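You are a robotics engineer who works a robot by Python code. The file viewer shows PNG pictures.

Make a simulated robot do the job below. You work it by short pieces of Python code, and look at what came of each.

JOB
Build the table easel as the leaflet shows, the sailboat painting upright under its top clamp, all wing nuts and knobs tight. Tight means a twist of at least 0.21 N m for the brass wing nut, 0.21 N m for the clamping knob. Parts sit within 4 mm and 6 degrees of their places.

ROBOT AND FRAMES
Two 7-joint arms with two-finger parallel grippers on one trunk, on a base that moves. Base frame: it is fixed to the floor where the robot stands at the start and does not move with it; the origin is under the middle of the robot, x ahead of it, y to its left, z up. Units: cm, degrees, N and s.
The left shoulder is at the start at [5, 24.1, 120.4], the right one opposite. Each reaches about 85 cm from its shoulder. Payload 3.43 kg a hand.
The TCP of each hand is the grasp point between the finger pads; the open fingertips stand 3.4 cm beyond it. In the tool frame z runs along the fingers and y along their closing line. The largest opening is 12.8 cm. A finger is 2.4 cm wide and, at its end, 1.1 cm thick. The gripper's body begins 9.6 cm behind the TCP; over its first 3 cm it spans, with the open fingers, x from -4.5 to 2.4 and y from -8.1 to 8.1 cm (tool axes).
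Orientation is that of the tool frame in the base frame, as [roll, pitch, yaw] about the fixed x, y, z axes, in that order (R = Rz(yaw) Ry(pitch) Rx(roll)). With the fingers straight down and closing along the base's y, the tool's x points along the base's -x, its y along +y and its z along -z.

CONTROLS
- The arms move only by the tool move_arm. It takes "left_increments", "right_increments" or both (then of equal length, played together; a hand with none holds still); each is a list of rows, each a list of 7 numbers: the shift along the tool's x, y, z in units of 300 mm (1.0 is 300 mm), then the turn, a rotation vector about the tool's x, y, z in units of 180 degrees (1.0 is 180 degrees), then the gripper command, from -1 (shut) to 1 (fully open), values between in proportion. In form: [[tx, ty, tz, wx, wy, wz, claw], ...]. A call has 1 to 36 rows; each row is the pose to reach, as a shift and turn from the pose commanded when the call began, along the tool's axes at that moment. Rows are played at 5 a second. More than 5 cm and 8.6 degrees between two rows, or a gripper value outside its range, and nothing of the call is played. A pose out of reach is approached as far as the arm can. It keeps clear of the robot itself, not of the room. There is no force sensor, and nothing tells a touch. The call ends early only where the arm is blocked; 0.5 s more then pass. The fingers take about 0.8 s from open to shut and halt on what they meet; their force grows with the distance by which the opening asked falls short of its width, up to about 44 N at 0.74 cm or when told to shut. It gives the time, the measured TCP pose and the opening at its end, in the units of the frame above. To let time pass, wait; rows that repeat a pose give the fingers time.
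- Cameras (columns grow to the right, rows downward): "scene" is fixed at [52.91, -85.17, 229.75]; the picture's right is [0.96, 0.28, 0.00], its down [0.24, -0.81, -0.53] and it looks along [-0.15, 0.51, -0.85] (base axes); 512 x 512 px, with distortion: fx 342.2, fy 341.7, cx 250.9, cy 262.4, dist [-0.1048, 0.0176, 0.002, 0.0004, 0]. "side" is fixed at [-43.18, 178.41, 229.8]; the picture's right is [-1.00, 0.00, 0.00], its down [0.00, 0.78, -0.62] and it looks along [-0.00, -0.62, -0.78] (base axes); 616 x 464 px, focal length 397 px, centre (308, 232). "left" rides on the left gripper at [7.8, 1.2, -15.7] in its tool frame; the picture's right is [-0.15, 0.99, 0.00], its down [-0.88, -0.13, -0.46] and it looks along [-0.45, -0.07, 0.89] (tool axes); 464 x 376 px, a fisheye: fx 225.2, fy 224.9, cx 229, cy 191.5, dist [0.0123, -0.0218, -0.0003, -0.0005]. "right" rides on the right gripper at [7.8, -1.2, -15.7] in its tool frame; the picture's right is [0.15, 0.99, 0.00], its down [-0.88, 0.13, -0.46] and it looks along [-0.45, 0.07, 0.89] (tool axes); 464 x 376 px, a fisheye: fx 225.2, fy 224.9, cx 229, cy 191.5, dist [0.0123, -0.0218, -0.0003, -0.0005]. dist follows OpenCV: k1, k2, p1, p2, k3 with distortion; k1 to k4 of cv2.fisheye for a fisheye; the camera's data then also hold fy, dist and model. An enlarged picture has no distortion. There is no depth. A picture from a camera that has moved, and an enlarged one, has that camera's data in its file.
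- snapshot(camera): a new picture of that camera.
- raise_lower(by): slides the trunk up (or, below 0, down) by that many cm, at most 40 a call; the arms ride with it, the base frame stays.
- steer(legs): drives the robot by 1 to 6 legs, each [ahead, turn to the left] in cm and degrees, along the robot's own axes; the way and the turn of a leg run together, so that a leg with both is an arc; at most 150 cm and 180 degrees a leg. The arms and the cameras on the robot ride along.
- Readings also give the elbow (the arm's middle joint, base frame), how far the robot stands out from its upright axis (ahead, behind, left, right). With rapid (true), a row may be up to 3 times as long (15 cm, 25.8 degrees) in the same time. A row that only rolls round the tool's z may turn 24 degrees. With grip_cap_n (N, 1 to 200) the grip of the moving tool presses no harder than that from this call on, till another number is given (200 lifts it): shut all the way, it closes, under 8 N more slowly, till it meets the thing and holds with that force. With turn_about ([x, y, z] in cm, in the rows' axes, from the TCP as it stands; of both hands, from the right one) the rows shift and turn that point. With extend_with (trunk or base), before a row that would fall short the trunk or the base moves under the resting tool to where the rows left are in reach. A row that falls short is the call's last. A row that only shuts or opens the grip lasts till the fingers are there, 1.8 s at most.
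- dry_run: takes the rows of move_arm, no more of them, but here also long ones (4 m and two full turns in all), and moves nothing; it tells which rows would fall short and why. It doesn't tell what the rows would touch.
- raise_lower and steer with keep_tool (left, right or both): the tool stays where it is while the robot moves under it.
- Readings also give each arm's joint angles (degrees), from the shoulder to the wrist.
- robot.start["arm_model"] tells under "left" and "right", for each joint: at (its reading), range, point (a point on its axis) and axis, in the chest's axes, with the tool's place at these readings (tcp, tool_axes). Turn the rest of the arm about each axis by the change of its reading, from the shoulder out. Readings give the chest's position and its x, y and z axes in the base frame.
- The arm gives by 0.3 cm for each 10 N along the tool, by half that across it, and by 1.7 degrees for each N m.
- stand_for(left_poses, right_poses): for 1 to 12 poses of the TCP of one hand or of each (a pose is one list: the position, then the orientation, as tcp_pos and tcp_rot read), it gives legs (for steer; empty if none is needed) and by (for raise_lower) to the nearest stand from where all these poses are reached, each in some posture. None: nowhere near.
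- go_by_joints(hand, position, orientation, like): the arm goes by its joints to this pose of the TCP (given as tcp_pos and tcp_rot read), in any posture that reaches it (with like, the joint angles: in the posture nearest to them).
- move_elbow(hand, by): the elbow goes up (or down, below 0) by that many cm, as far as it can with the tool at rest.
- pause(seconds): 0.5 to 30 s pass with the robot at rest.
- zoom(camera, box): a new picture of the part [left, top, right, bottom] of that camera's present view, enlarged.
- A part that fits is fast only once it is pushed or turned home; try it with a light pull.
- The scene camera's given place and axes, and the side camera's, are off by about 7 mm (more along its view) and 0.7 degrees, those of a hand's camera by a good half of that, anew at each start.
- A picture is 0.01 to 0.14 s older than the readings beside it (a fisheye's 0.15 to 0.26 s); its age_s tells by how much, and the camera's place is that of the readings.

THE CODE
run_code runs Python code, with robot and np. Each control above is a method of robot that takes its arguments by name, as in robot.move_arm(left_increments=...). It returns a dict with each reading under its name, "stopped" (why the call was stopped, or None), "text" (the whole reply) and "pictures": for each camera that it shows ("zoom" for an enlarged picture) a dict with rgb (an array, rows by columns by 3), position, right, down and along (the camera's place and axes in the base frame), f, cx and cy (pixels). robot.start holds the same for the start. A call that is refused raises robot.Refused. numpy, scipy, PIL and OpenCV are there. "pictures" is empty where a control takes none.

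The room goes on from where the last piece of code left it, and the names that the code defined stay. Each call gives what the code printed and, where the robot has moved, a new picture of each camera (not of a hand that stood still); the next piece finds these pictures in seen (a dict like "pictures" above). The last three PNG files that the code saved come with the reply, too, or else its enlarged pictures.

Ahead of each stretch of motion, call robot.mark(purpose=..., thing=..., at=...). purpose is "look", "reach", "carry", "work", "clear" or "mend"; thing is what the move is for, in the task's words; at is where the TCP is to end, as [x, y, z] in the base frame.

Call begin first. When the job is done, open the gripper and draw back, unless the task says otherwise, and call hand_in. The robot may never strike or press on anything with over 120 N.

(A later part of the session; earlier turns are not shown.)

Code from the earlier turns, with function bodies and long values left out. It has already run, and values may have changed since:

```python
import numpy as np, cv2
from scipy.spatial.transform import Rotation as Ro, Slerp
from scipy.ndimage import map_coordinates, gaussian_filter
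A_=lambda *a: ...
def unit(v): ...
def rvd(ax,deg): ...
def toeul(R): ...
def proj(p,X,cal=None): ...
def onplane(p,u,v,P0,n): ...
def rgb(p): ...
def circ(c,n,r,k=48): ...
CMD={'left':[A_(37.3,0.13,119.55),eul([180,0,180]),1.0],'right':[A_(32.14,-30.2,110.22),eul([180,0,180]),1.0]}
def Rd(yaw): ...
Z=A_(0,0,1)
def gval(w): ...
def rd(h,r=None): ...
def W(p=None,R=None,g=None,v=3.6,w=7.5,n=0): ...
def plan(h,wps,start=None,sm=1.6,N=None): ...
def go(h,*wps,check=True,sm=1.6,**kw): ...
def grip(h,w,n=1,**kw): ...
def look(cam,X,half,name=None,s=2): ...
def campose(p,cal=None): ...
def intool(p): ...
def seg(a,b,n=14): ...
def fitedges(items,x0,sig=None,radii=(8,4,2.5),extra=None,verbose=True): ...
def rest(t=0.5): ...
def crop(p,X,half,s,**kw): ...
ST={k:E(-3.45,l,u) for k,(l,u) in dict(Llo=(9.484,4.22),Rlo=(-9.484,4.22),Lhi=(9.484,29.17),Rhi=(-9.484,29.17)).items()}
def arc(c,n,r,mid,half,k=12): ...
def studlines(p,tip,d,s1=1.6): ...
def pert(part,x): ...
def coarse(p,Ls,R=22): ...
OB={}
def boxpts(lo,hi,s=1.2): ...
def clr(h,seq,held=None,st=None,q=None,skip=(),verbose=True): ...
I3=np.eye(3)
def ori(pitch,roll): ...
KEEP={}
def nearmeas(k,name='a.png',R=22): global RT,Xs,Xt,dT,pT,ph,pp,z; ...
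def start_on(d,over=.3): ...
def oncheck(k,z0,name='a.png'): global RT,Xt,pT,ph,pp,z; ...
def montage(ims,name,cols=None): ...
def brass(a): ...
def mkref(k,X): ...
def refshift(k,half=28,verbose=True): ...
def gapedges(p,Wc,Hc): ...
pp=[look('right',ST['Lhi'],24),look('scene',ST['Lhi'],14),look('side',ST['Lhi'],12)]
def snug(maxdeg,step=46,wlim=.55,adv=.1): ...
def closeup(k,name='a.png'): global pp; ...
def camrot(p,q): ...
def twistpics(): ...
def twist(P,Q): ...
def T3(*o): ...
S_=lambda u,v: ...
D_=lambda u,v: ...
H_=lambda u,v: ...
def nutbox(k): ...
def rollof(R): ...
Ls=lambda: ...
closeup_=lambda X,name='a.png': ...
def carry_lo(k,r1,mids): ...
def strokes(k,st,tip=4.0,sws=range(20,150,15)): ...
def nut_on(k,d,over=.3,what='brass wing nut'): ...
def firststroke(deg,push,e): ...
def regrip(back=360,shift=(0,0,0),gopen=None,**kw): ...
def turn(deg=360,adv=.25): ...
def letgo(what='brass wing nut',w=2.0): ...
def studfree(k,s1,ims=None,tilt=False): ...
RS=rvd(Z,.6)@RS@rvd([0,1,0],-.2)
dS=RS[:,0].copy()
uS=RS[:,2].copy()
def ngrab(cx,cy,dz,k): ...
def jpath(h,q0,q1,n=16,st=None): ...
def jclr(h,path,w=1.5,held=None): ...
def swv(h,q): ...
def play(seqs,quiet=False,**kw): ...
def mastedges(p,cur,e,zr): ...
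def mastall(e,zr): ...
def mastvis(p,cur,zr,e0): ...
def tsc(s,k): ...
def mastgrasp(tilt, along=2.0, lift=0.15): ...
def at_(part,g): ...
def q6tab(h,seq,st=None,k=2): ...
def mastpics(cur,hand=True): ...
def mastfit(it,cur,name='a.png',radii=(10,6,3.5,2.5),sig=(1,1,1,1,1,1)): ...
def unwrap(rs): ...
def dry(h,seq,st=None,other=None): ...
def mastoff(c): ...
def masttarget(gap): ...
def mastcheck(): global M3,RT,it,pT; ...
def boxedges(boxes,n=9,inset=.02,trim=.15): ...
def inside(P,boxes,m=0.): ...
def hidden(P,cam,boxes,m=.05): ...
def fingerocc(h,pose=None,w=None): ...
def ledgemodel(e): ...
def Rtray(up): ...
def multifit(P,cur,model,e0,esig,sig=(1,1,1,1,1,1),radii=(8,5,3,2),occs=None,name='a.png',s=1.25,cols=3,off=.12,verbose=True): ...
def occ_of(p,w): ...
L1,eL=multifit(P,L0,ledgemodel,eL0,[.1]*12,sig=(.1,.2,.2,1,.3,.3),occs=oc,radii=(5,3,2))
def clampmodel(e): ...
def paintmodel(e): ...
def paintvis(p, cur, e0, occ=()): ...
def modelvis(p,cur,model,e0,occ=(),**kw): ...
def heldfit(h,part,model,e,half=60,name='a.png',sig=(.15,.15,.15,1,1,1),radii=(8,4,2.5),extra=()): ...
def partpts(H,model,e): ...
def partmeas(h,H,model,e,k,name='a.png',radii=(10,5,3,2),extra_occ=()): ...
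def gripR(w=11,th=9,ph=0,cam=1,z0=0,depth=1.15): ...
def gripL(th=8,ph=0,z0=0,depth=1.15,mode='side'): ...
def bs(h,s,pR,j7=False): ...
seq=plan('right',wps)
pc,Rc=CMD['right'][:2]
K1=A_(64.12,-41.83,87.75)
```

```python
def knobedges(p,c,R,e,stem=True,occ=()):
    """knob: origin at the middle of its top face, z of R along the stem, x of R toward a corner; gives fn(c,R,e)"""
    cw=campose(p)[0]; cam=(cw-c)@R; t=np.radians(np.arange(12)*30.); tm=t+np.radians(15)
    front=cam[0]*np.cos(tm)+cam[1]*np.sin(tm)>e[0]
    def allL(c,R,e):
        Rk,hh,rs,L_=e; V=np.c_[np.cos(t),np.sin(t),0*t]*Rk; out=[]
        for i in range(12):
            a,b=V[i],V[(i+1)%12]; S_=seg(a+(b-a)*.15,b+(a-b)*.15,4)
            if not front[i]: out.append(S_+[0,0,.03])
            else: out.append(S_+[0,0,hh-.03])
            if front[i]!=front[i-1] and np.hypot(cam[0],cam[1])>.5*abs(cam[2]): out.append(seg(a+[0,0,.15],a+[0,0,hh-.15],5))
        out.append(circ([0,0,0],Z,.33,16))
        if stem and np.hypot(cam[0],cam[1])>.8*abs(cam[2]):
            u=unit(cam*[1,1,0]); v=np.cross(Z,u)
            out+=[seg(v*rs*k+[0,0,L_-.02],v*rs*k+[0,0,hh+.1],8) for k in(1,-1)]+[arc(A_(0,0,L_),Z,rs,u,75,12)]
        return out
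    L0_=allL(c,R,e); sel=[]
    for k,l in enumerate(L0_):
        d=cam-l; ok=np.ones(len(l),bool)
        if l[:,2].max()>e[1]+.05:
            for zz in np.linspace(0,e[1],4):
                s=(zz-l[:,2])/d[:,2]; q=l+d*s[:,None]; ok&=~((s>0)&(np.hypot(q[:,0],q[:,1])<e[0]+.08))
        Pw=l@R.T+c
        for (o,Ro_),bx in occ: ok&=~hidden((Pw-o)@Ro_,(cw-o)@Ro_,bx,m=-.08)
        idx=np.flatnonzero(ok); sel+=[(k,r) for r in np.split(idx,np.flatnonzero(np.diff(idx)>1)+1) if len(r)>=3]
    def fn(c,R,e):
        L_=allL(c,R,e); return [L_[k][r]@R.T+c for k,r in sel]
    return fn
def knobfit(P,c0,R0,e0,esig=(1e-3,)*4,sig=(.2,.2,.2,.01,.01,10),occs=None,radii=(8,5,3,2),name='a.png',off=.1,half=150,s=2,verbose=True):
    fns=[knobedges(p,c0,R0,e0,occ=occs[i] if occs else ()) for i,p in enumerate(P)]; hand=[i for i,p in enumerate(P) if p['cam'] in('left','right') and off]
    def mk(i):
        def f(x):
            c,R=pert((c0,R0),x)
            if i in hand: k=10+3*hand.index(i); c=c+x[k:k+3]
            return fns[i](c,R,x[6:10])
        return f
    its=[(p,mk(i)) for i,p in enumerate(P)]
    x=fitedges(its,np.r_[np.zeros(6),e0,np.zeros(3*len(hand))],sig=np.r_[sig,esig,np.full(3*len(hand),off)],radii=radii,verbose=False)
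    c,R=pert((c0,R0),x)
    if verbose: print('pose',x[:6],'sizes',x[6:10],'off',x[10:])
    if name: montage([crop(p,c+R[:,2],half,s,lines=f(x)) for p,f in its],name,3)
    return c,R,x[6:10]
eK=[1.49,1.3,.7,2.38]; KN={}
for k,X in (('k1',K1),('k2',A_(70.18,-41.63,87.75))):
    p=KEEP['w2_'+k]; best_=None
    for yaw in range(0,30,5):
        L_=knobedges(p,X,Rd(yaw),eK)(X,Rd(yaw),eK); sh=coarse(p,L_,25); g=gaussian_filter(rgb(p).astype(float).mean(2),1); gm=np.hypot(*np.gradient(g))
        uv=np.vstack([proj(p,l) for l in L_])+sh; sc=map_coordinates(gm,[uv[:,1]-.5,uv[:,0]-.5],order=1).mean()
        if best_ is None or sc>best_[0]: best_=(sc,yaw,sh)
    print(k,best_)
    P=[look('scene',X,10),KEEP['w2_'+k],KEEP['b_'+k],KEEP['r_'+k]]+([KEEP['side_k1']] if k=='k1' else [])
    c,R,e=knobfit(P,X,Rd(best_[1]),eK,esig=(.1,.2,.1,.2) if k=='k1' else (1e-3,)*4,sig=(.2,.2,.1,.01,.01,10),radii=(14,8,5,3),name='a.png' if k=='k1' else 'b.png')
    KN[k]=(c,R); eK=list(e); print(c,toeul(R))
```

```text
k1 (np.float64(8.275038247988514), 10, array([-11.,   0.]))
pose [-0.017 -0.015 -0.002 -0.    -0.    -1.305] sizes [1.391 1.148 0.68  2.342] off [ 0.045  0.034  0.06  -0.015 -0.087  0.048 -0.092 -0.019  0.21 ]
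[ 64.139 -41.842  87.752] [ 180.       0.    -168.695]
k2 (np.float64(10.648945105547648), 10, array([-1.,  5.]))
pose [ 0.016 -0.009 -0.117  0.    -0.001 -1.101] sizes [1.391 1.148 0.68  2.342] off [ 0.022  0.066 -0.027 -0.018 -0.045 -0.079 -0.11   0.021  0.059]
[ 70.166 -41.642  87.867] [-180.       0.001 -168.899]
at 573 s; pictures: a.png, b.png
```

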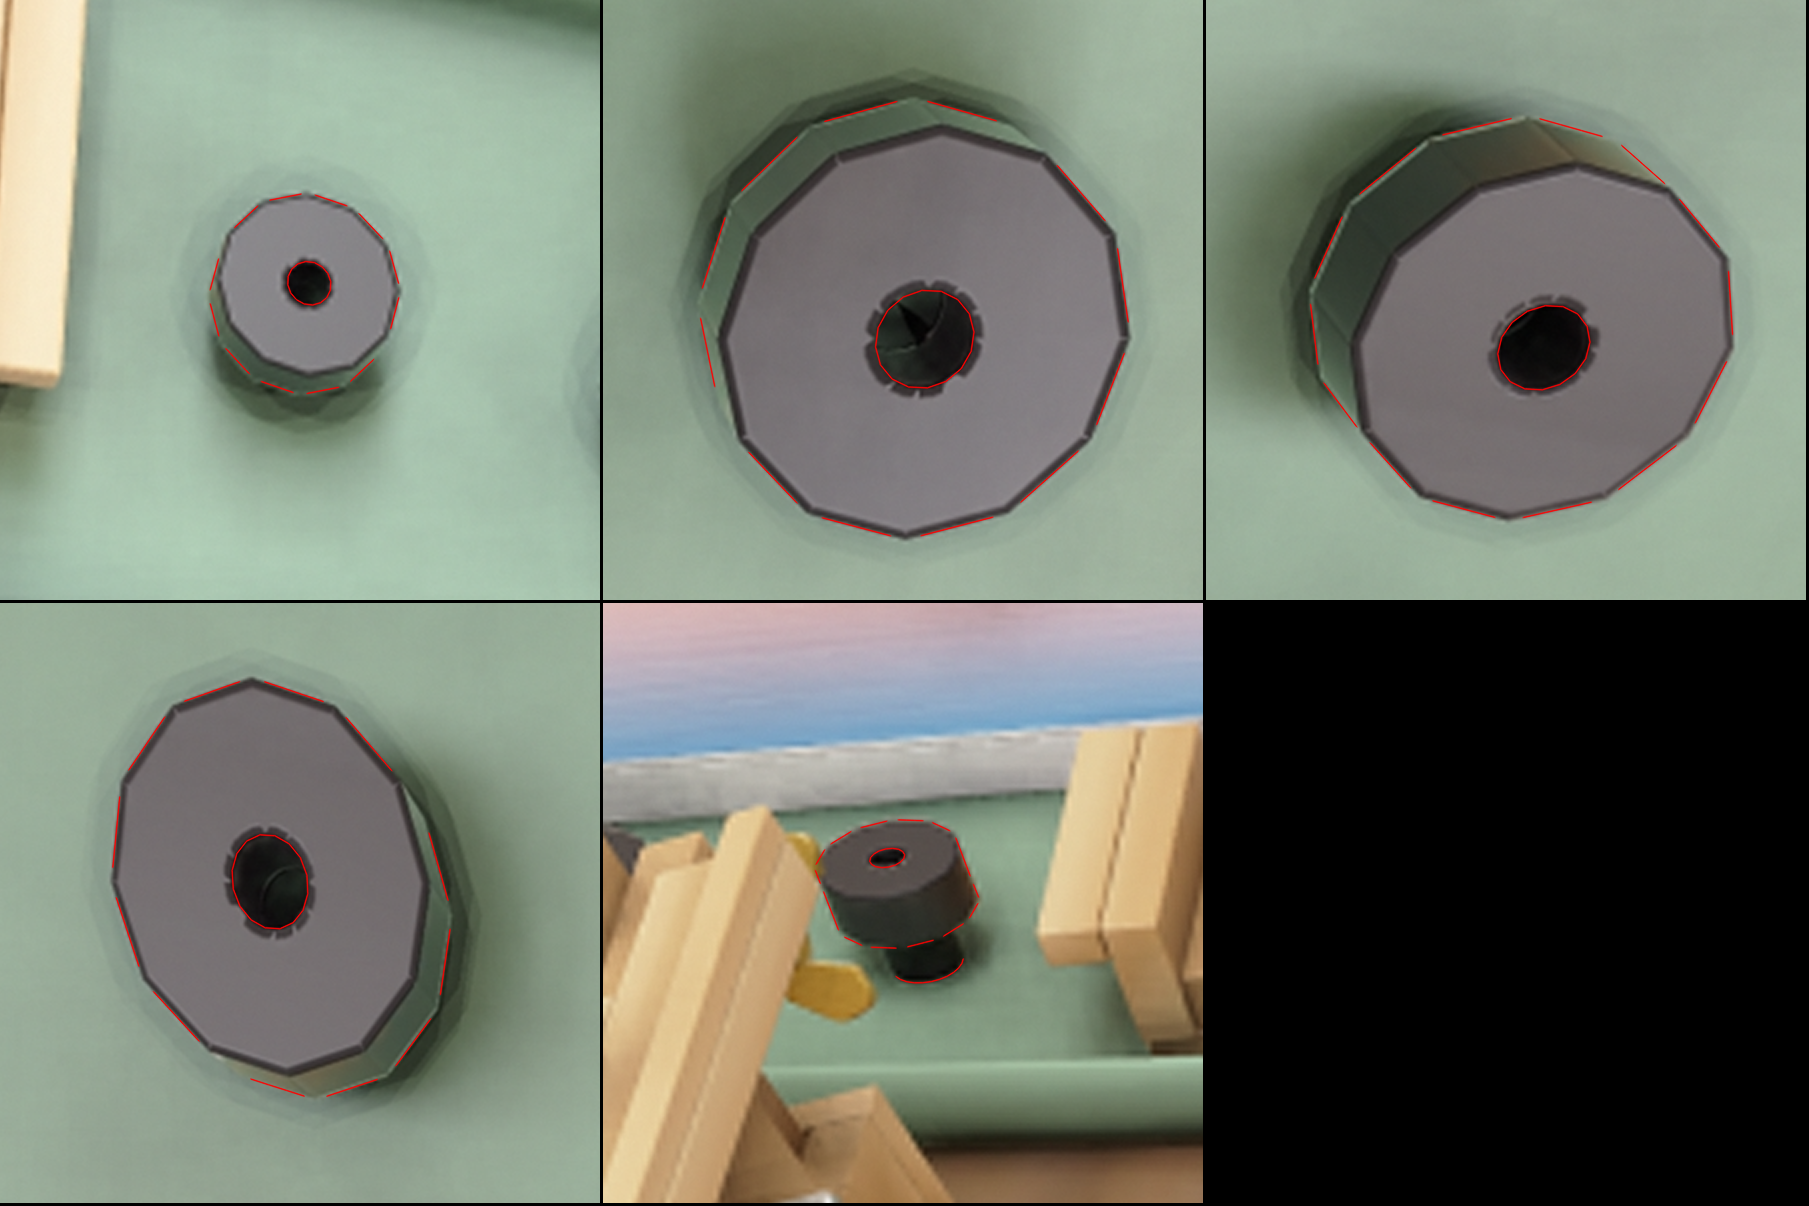

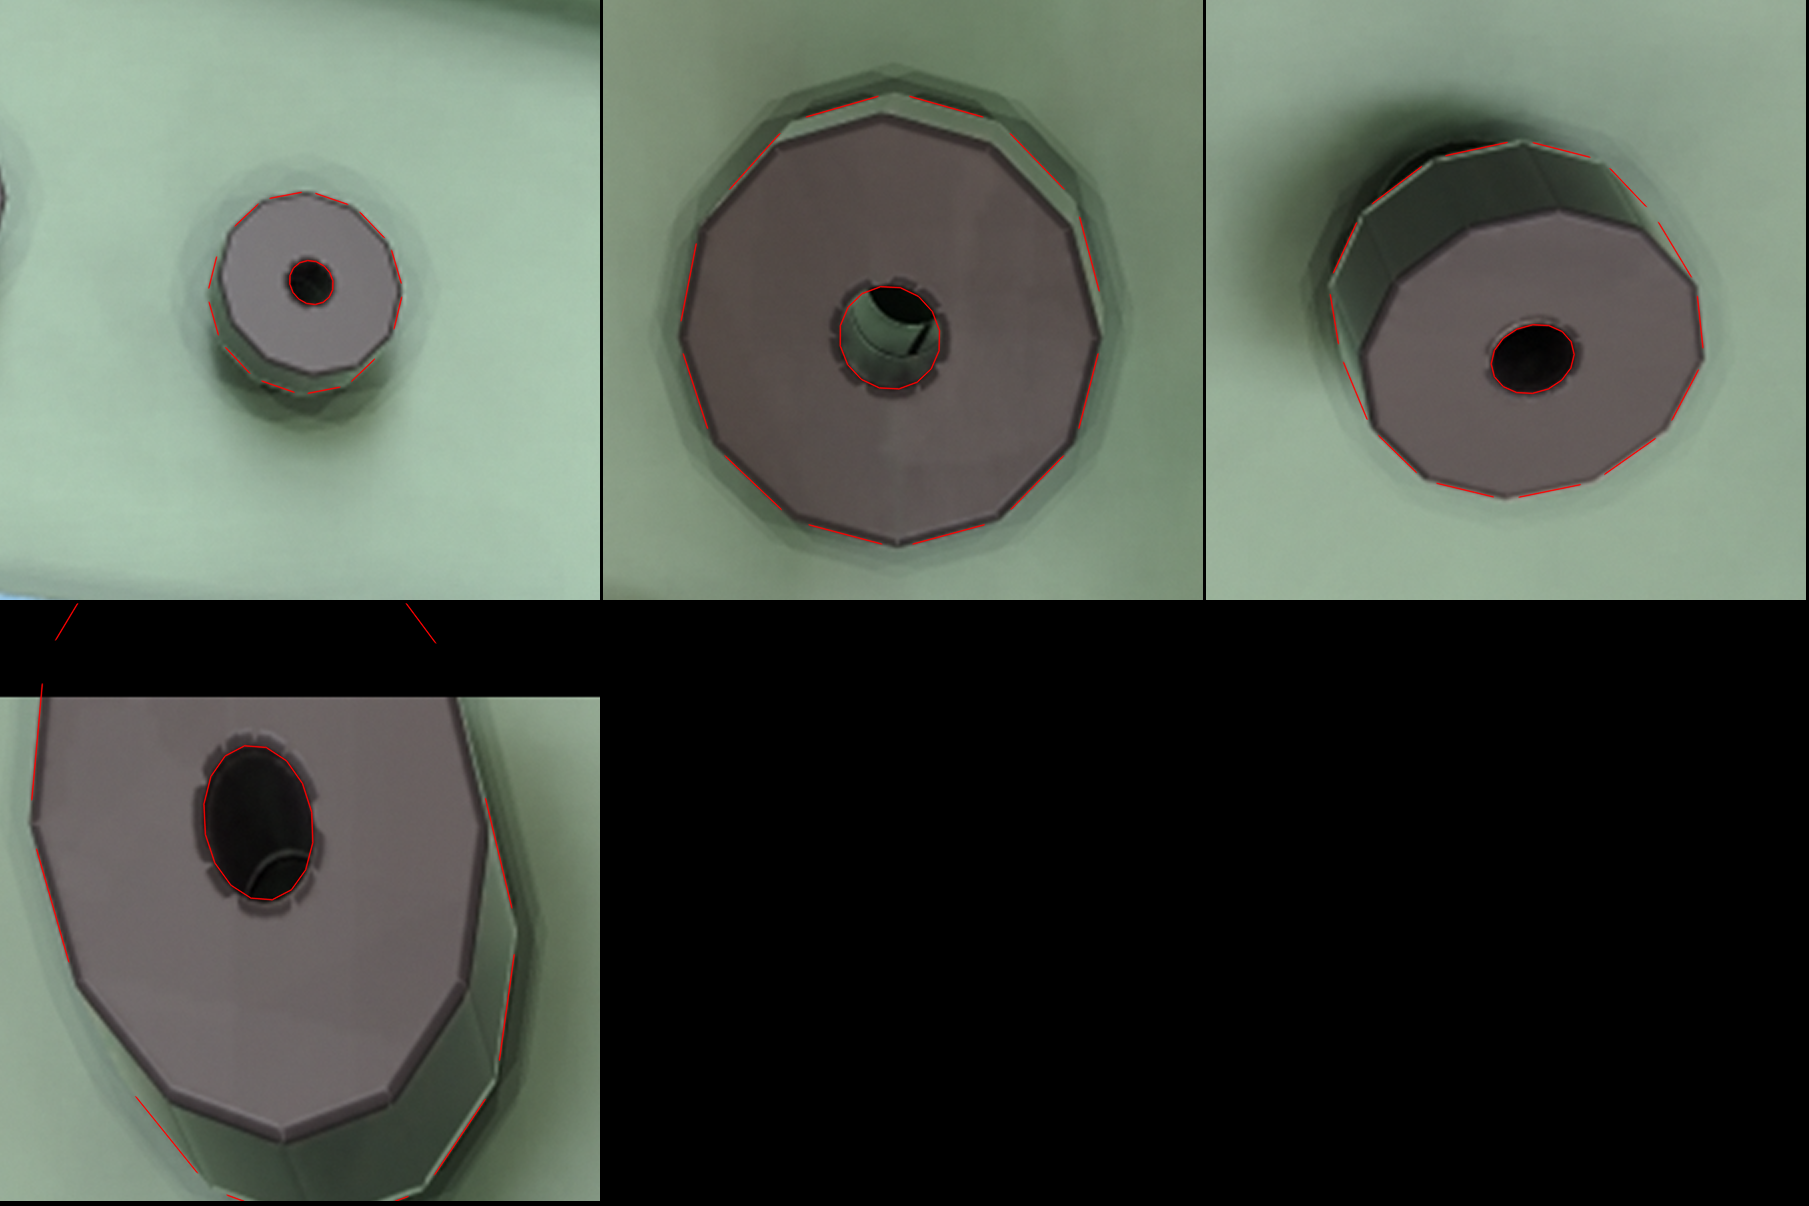

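```python
eK=[1.395,1.17,.68,2.36]
p0,R0,_=CMD['right']; Kc=KN['k1'][0].copy(); Kc[2]=87.77; RK=Rd(146.3)
wps=[W(p0-dS*4.2,v=2.2),W(A_(48.5,-23,99.8),ori(.68,-35),w=8.3),W(A_(50,-33,100),ori(.25,-80),w=8.3,g=gval(3.8)),W(A_(59,-41,98),ori(.03,-128),w=8.3),W(Kc+[0,0,7.6],RK,v=3),W(Kc+[0,0,5.4],v=2)]
seq=plan('right',wps,start=(p0,R0,gval(3.0))); print(len(seq),dry('right',seq)); tr,o=clr('right',seq,verbose=False)
print({k:min([(round(r_[k][0],1),r_[k][1],i) for i,r_ in enumerate(o)][3:-2]) for k in o[0]},np.round(tr[-1]))
```

```text
25 every row is in reach
{'fing': (np.float64(2.6), 'stClo', 3), 'body': (np.float64(6.4), 'upR', 18), 'cam': (np.float64(10.5), 'table', 3), 'arm': (np.float64(9.9), 'nutRhi', 21)} [  87.   36.  -92.   53.   90.  -85. -105.    0.]
at 573 s; pictures: scene, side
```

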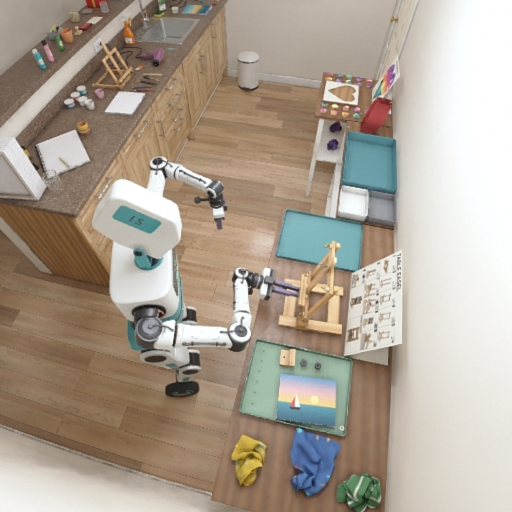

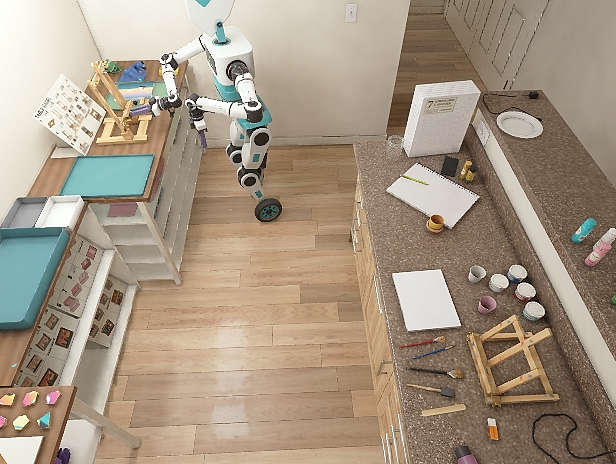

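```python
robot.mark(purpose='clear',thing='washer',at=[float(v) for v in p0-dS*4.2])
grip('right',3.0)
robot.mark(purpose='reach',thing='clamping knob',at=[float(v) for v in Kc+[0,0,2.35]])
play({'right':seq}); rest()
def knobhand(c0,R0,name='a.png',sig=(.3,.3,.02,.01,.01,8),radii=(14,8,4,2.5),half=34):
    pT,RT=rd('right'); q=intool(look('right',pT+RT@c0,half)); oc=[fingerocc('right',(np.zeros(3),I3))]
    L_=knobedges(q,c0,R0,eK,occ=oc)(c0,R0,eK); c0=onplane(q,*(proj(q,c0)+coarse(q,L_,25)),c0,Z)
    c,R,_=knobfit([q],c0,R0,eK,sig=sig,occs=[oc],radii=radii,name=name,off=0,half=220,s=1.4,verbose=False)
    print('knob in tool',c,'turn',np.degrees(Ro.from_matrix(R).as_rotvec())); return c,R
pT,RT=rd('right'); ck,Rk=knobhand(RT.T@(Kc-pT),rvd(Z,15)); print(RT.T@(Kc-pT))
refshift('Ctop'); ims=[]; studfree('Clo',.9,ims); montage(ims,'b.png')
```

```text
right t 574.5 pos [ 52.99 -15.87  98.11] err(tool) [-0.143 -0.009  0.128] [ 0.1  -0.1  -0.04] w 2.98 q [  72    8 -101   88   -3  -99  106] chest z 120.76
right t 580.4 pos [ 64.18 -41.82  93.19] err(tool) [ 0.022 -0.041 -0.02 ] [-0.  -0.   0.1] w 3.75 q [  86   35  -89   52   88  -87 -105] chest z 120.78
knob in tool [0.083 0.2   5.442] turn [-0.    -0.    15.061]
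[0.003 0.06  5.44 ]
Ctop shift (n,l,u) [-0.008  0.047 -0.003] [0.99, 0.99] 0.1
Clo moved [-0.085  0.059  0.009]
at 581 s; pictures: scene, right, side, a.png, b.png
```

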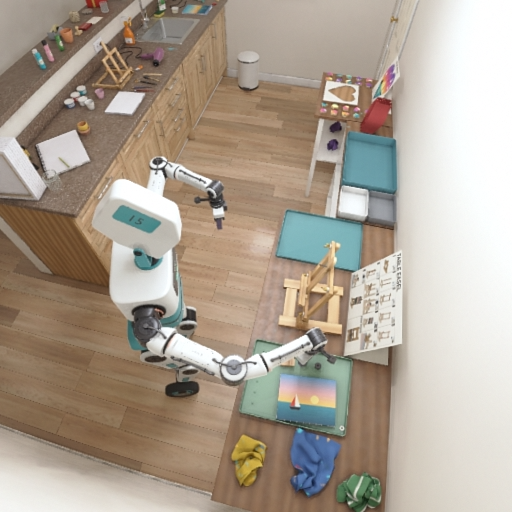

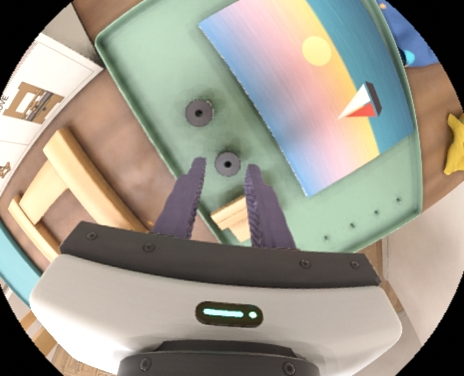

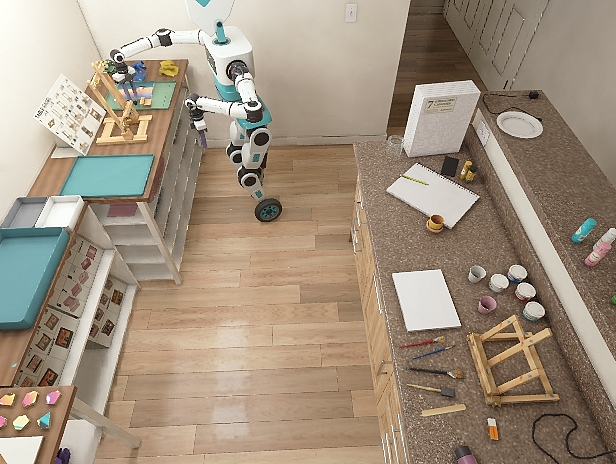

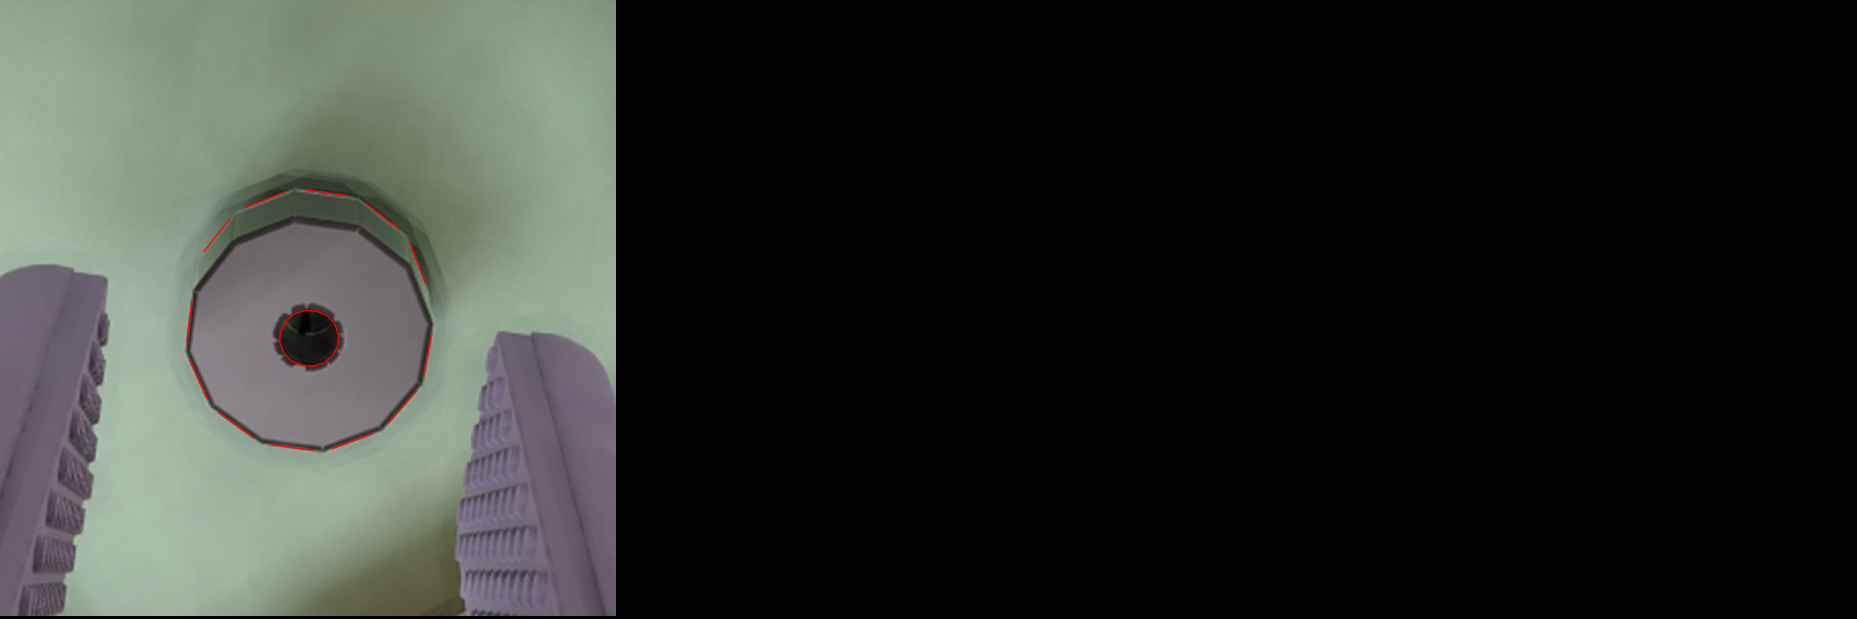

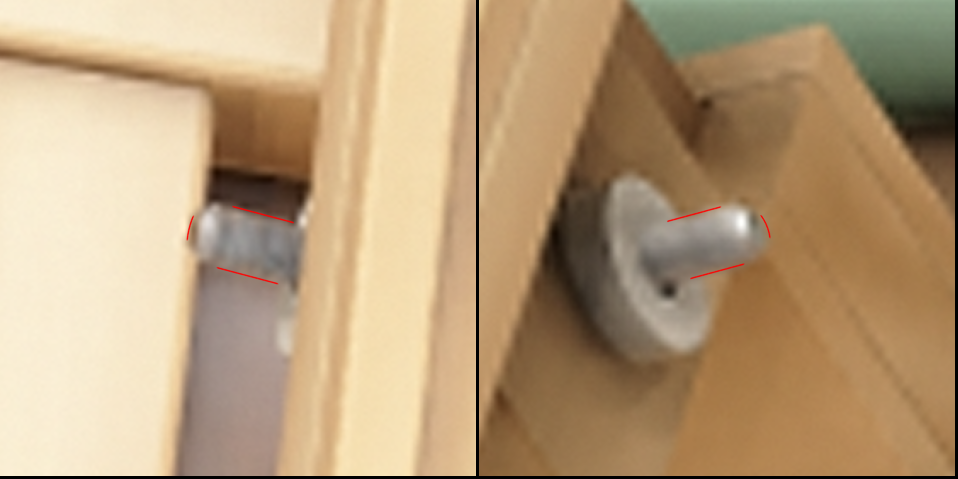

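```python
ST['Chi']=ST['Chi']+RS@A_(-.07,.047,0)
pc,Rc=CMD['right'][:2]
go('right',W(pc+Rc@A_(ck[0],ck[1]-.03,1.3),v=1.5),W(pc+Rc@A_(ck[0],ck[1]-.03,ck[2]-2.37),v=1),sm=1)
grip('right',0,grip_cap_n=14); rest()
ck,Rk=knobhand(A_(0,0,2.37),rvd(Z,15),sig=(.3,.3,.1,1,1,8)); print(rd('right')[0][2]-Kc[2])
```

```text
right t 582.0 pos [ 64.03 -41.84  90.39] err(tool) [-0.174 -0.111 -0.292] [ 0.  -0.1  0.1] w 3.75 q [  83   34  -89   51   88  -84 -105] chest z 120.78
right t 583.5 pos [ 64.1  -41.88  90.28] err(tool) [-0.094 -0.116 -0.182] [-0.  -0.   0.1] w 2.64 q [  83   35  -89   51   87  -84 -106] chest z 120.78
knob in tool [ 0.065 -0.009  2.582] turn [ 0.307 -0.461 16.196]
2.5
at 584 s; pictures: scene, right, side, a.png
```

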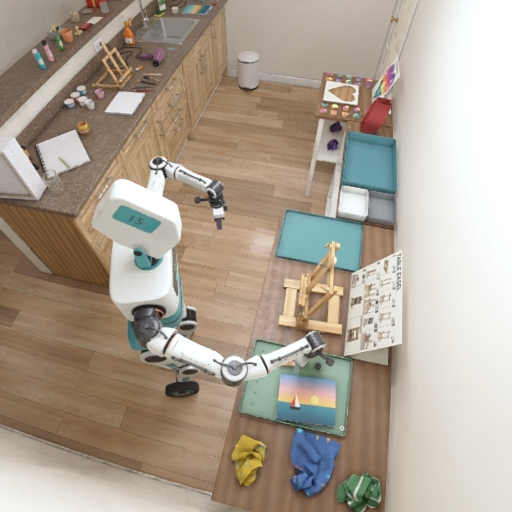

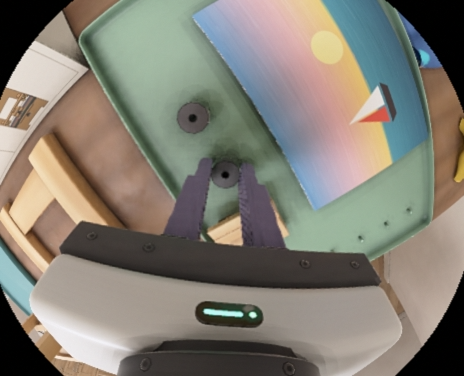

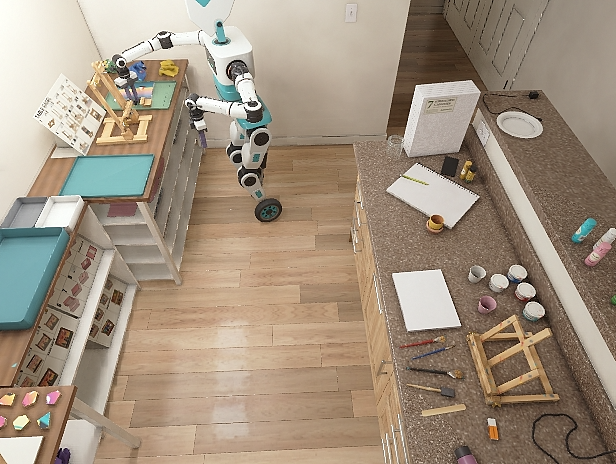

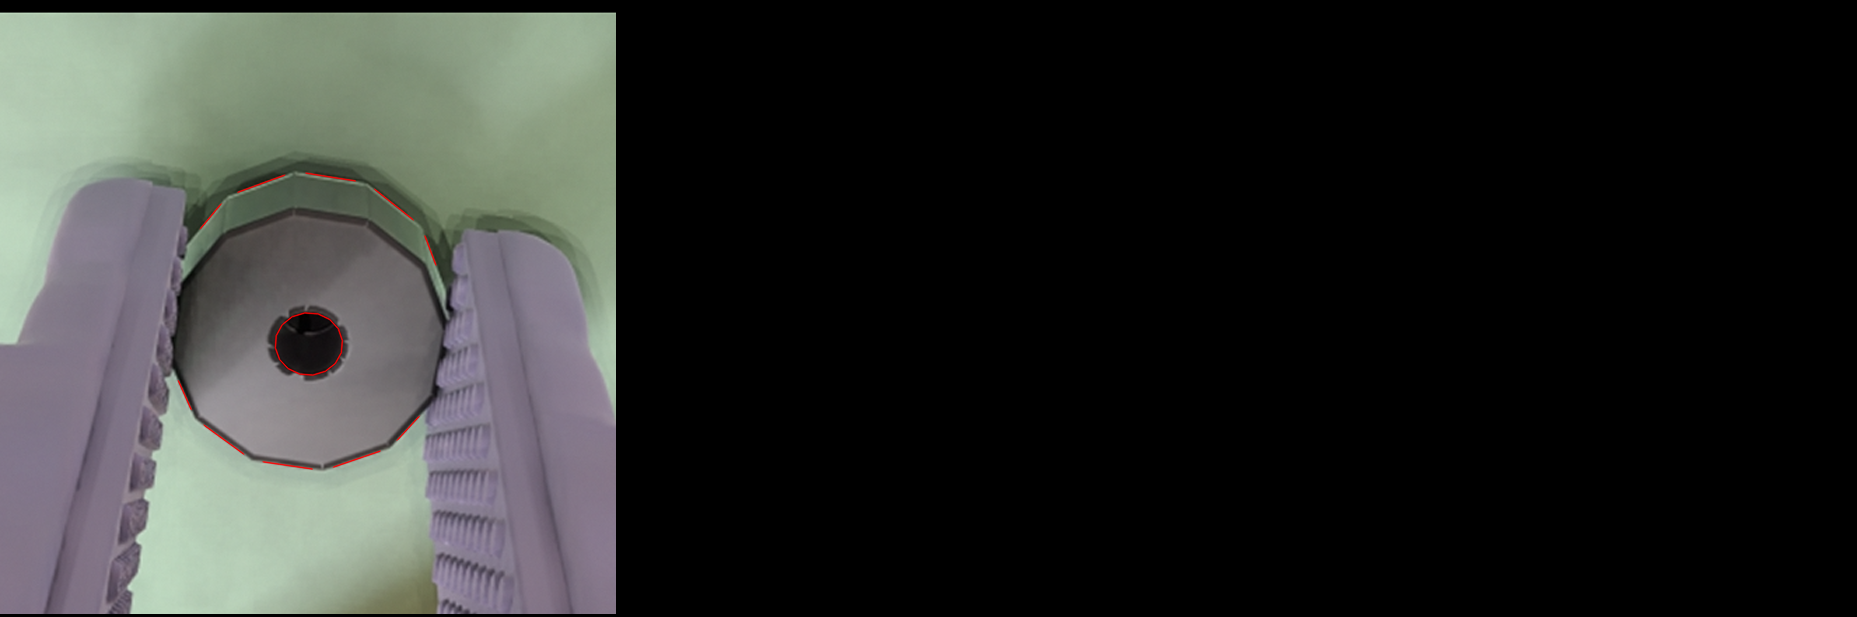

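```python
cK=A_(.065,-.005,2.55); OB.pop('k1'); roll=-275
R1=ori(1,roll); p1=ST['Clo']-R1@(cK+[0,0,eK[3]+.5]); p0,R0,_=CMD['right']; r0=-141.3
heldK=cK+boxpts([-1.4,-1.4,0],[1.4,1.4,2.4],1.2)
wps=[W(p0+[0,0,4.5],v=2.5),W(A_(56,-40.5,99),ori(.03,r0-30),w=8.3),W(A_(47.5,-33,100.5),ori(.22,r0-65),w=8.3),W(A_(45.5,-23,100.5),ori(.66,r0-105),w=8.3),W(p1-dS*2.6+[0,-.8,0],ori(.98,roll+5),w=8.3),W(p1,R1,v=1.1)]
seq=plan('right',wps); print(len(seq),dry('right',seq)); tr,o=clr('right',seq,held=heldK,verbose=False)
print({k:min([(round(r_[k][0],1),r_[k][1],i) for i,r_ in enumerate(o)][3:-3]) for k in o[0]},np.round(tr[-1]),tr[:,7].max()); q6tab('right',seq[10:],k=3)
st=[(p1+dS*1.5,R1@rvd(Z,a),gval(4)) for a in range(0,361,30)]
t2,_=clr('right',st,q=tr[-1,:7],skip=('stClo',)); print([round(swv('right',t[:7])) for t in t2])
print(dry('right',seq[::2]+seq[-1:]+st))
```

```text
25 every row is in reach
{'fing': (np.float64(3.9), 'clamp', 3), 'body': (np.float64(7.1), 'upR', 3), 'cam': (np.float64(6.6), 'nutRhi', 7), 'held': (np.float64(2.3), 'clamp', 3), 'arm': (np.float64(9.9), 'nutRhi', 3)} [  97.   -5. -129.   95.   30.  -99. -140.    0.] 0.019824101402991675
0 [-127 -131 -134 -135 -133 -131 -126 -121 -114 -107  -99  -91  -83  -75  -67]
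3 [-111 -116 -121 -124 -126 -127 -125 -122 -118 -112 -106  -99  -92  -84  -76]
6 [ -92  -98 -104 -109 -113 -116 -118 -118 -117 -114 -110 -105 -100  -93  -87]
9 [ -71  -78  -85  -91  -97 -102 -107 -110 -112 -113 -113 -111 -108 -104  -99]
12 [ -58  -65  -72  -79  -85  -91  -96 -101 -104 -107 -108 -108 -108 -105 -102]
0 [ 50.8 -16.2  98.5] [  97   -4 -130   92   30  -97 -141] m 16 e0.0 fing 0.9 ledgeM;
1 [ 50.8 -16.2  98.5] [  91    0 -124   92   22 -100 -117] m 15 e0.0 fing 0.9 ledgeM;
2 [ 50.8 -16.2  98.5] [  86    3 -117   92   15 -102  -94] m 13 e0.0 fing 0.9 ledgeM;
3 [ 50.8 -16.2  98.5] [  79    6 -110   92    7 -103  -71] m 11 e0.0 fing 1.1 ledgeM;
4 [ 50.8 -16.2  98.5] [  73    7 -103   92   -1 -103  -48] m 11 e0.0 fing 0.9 ledgeM;
5 [ 50.8 -16.2  98.5] [  66    9  -95   92   -9 -103  -24] m 12 e0.0 fing 0.9 ledgeM;
6 [ 50.8 -16.2  98.5] [  60    9  -88   92  -17 -101   -1] m 13 e0.0 fing 0.9 ledgeM;
7 [ 50.8 -16.2  98.5] [ 54   8 -81  92 -24 -99  23] m 15 e0.0 fing 0.9 ledgeM;
8 [ 50.8 -16.2  98.5] [ 48   7 -74  92 -30 -96  47] m 18 e0.0 fing 0.9 ledgeM;
9 [ 50.8 -16.2  98.5] [ 42   5 -67  92 -37 -93  72] m 22 e0.0 fing 1.1 ledgeM;
10 [ 50.8 -16.2  98.5] [ 36   2 -61  92 -42 -89  97] m 25 e0.0 fing 0.9 ledgeM;
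11 [ 50.8 -16.2  98.5] [ 32  -1 -55  92 -48 -85 123] m 22 e0.0 fing 0.9 ledgeM;
12 [ 50.8 -16.2  98.5] [ 27  -4 -50  92 -52 -80 149] m 18 e0.0 fing 0.9 ledgeM;
[125, 116, 107, 97, 88, 79, 70, 61, 52, 44, 35, 27, 20]
every row is in reach
at 584 s; pictures: scene, side
```

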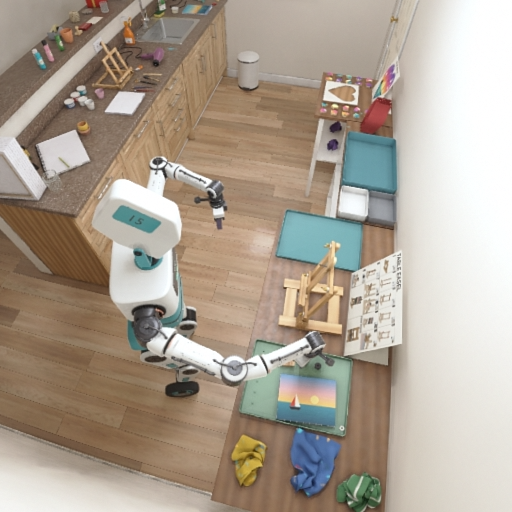

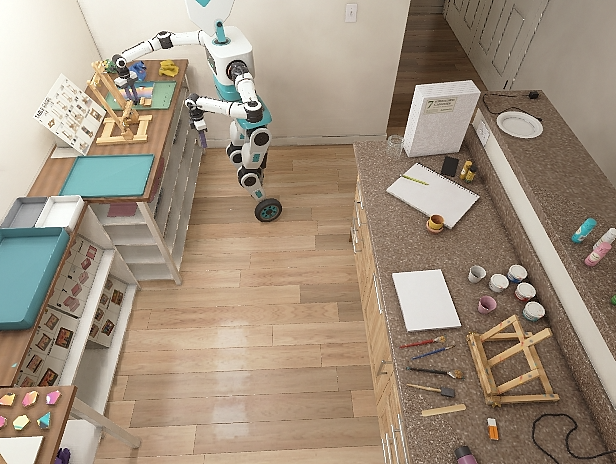

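```python
roll=-288; R1=ori(1,roll); p1=ST['Clo']-R1@(cK+[0,0,eK[3]+.5])
wps=[W(p0+[0,0,5.5],v=2.5),W(A_(56,-40.5,99.5),ori(.03,r0-32),w=8.3),W(A_(47.5,-33,100.5),ori(.22,r0-70),w=8.3),W(A_(45.5,-23,100.5),ori(.66,r0-114),w=8.3),W(p1-dS*2.6+[0,-.8,0],ori(.98,roll+5),w=8.3),W(p1,R1,v=1.1)]
seq=plan('right',wps); print(len(seq),dry('right',seq))
mkref('Ctop',ST['Chi']+RS@A_(4,-9.4,0)); mkref('Llow',ST['Llo']+RS@A_(1.5,1.6,1.2))
robot.mark(purpose='carry',thing='clamping knob',at=[float(v) for v in p1+dS*1.7])
play({'right':seq}); rest()
LG=lambda:[((ST['Clo']+dS*1.8-uS*.1,RS),ledgemodel(eL)[0])]
def knobmeas(k,name='a.png',radii=(10,6,3,2),occ=None):
    global ck,Rk,pp
    ck,Rk=knobhand(ck,Rk,name=None,sig=(.2,.2,.03,1,1,8),radii=(8,4,2.5))
    pT,RT=rd('right'); c0=pT+RT@ck; R0=RT@Rk
    pp=[look('scene',c0+dS*2,12),look('side',c0+dS*2,10)]; oc=[fingerocc('right')]+(LG() if occ is None else occ)
    fns=[knobedges(p,c0,R0,eK,occ=oc) for p in pp]
    its=[(p,lambda x,f=f:f(*pert((c0,R0),x),eK)) for p,f in zip(pp,fns)]
    x=fitedges(its,np.zeros(6),sig=(.3,.3,.3,.3,.3,.3),radii=radii,verbose=False); c,R=pert((c0,R0),x)
    d=ST[k]-(c+R[:,2]*eK[3]); print('fit - readings (tool)',RT.T@(c-c0),'stud - mouth: tool',RT.T@d,'n l u',RS.T@d)
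    if name: montage([crop(p,c+dS*1.8,110,3,lines=f(x)+studlines(p,ST[k],dS,1)) for p,f in its]+[crop(intool(look('right',c,34)),ck,200,1.65)],name)
    return RT.T@d
d=knobmeas('Clo')
```

```text
27 every row is in reach
right t 589.8 pos [ 49.62 -16.24  98.91] err(tool) [0.009 0.129 0.25 ] [-0.27  0.08 -0.18] w 2.64 q [  98   -6 -131   94   32  -98 -152] chest z 120.89
knob in tool [0.017 0.055 2.608] turn [ 3.633  1.029 16.913]
fit - readings (tool) [ 0.05  -0.041  0.009] stud - mouth: tool [-0.044 -0.154  0.186] n l u [ 0.186 -0.089 -0.133]
at 590 s; pictures: scene, right, side, a.png
```

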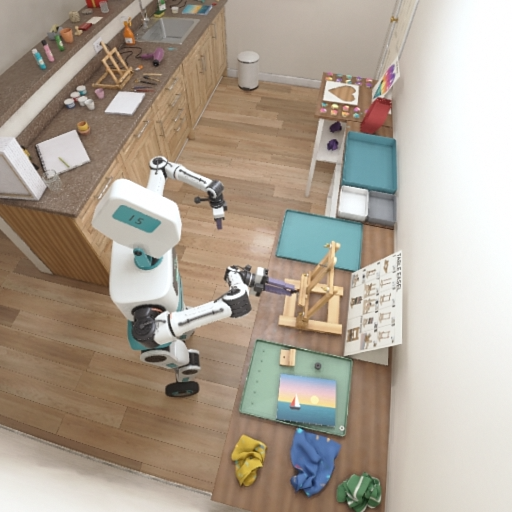

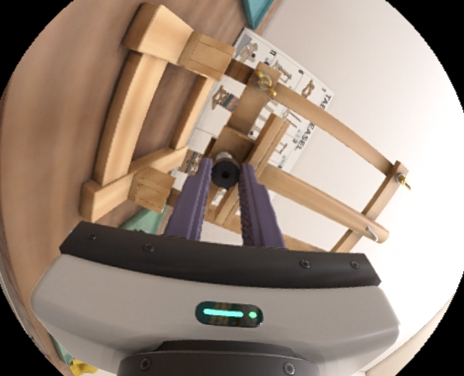

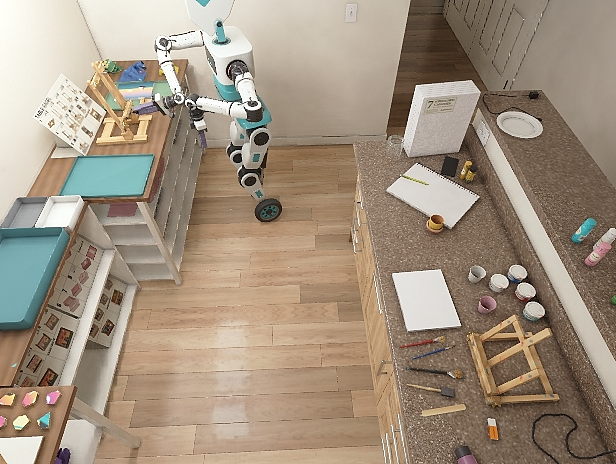

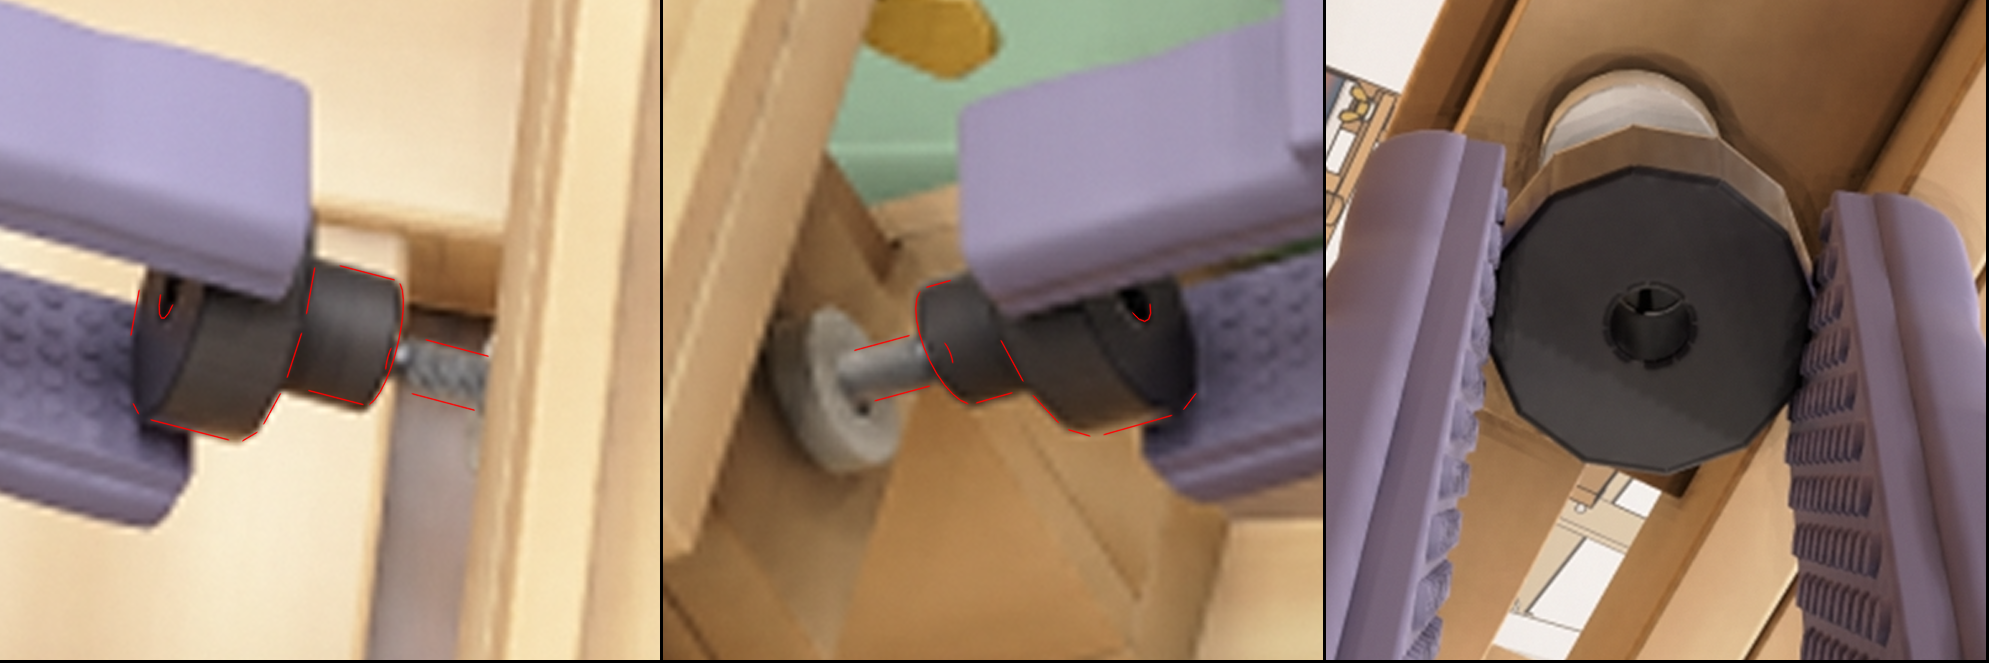

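```python
def knobmeas(k,name='a.png',radii=(10,6,3,2),occ=None,tilt=1.):
    global pp,Kp
    pT,RT=rd('right'); c0=pT+RT@cK; R0=RT@rvd(Z,15.5)
    pp=[look('scene',c0+dS*2,12),look('side',c0+dS*2,10)]; oc=[fingerocc('right')]+(LG() if occ is None else occ)
    fns=[knobedges(p,c0,R0,eK,occ=oc) for p in pp]
    its=[(p,lambda x,f=f:f(*pert((c0,R0),x),eK)) for p,f in zip(pp,fns)]
    x=fitedges(its,np.zeros(6),sig=(.3,.3,.3,tilt,tilt,.3),radii=radii,verbose=False); c,R=pert((c0,R0),x); Kp=(c,R)
    d=ST[k]-(c+R[:,2]*eK[3]); print('fit - readings (tool)',RT.T@(c-c0),'tilt',x[3:5],'stud - mouth: tool',RT.T@d,'n l u',RS.T@d)
    if name: montage([crop(p,c+dS*1.8,110,3,lines=f(x)+studlines(p,ST[k],dS,1)) for p,f in its]+[crop(intool(look('right',c,34)),cK,200,1.65)],name)
    return RT.T@d
d=knobmeas('Clo',tilt=.01,name=None); d=knobmeas('Clo',tilt=2)
```

```text
fit - readings (tool) [ 0.01  -0.008  0.067] tilt [0. 0.] stud - mouth: tool [-0.025 -0.145  0.185] n l u [ 0.186 -0.068 -0.13 ]
fit - readings (tool) [0.008 0.003 0.066] tilt [0.251 0.415] stud - mouth: tool [-0.042 -0.15   0.186] n l u [ 0.187 -0.086 -0.129]
at 590 s; pictures: a.png
```

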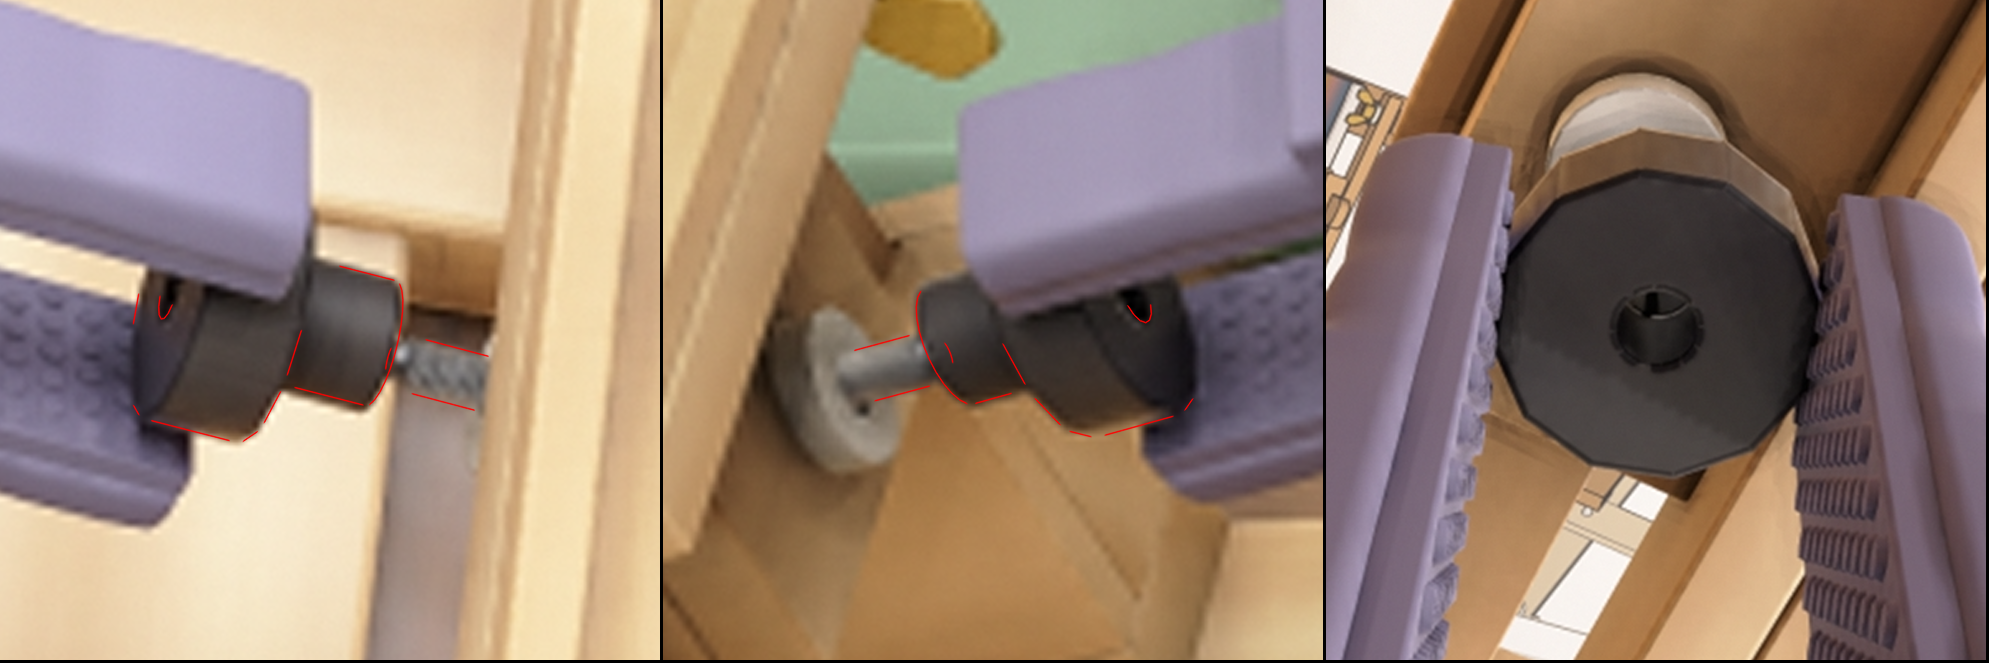

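```python
nut_on('Clo',A_(-.03,-.12,.19),.33,what='clamping knob')
d=knobmeas('Clo'); refshift('Ctop')
```

```text
right t 591.6 pos [ 49.99 -16.23  98.8 ] err(tool) [0.022 0.215 0.114] [-0.07  0.1  -0.08] w 2.64 q [  98   -6 -132   94   32  -97 -152] chest z 120.89
fit - readings (tool) [-0.002 -0.009  0.161] tilt [ 0.917 -0.357] stud - mouth: tool [ 0.009 -0.055 -0.314] n l u [-0.314 -0.009 -0.055]
Ctop shift (n,l,u) [ 0.005 -0.001 -0.002] [1.0, 1.0] 0.0
at 592 s; pictures: scene, right, side, a.png
```

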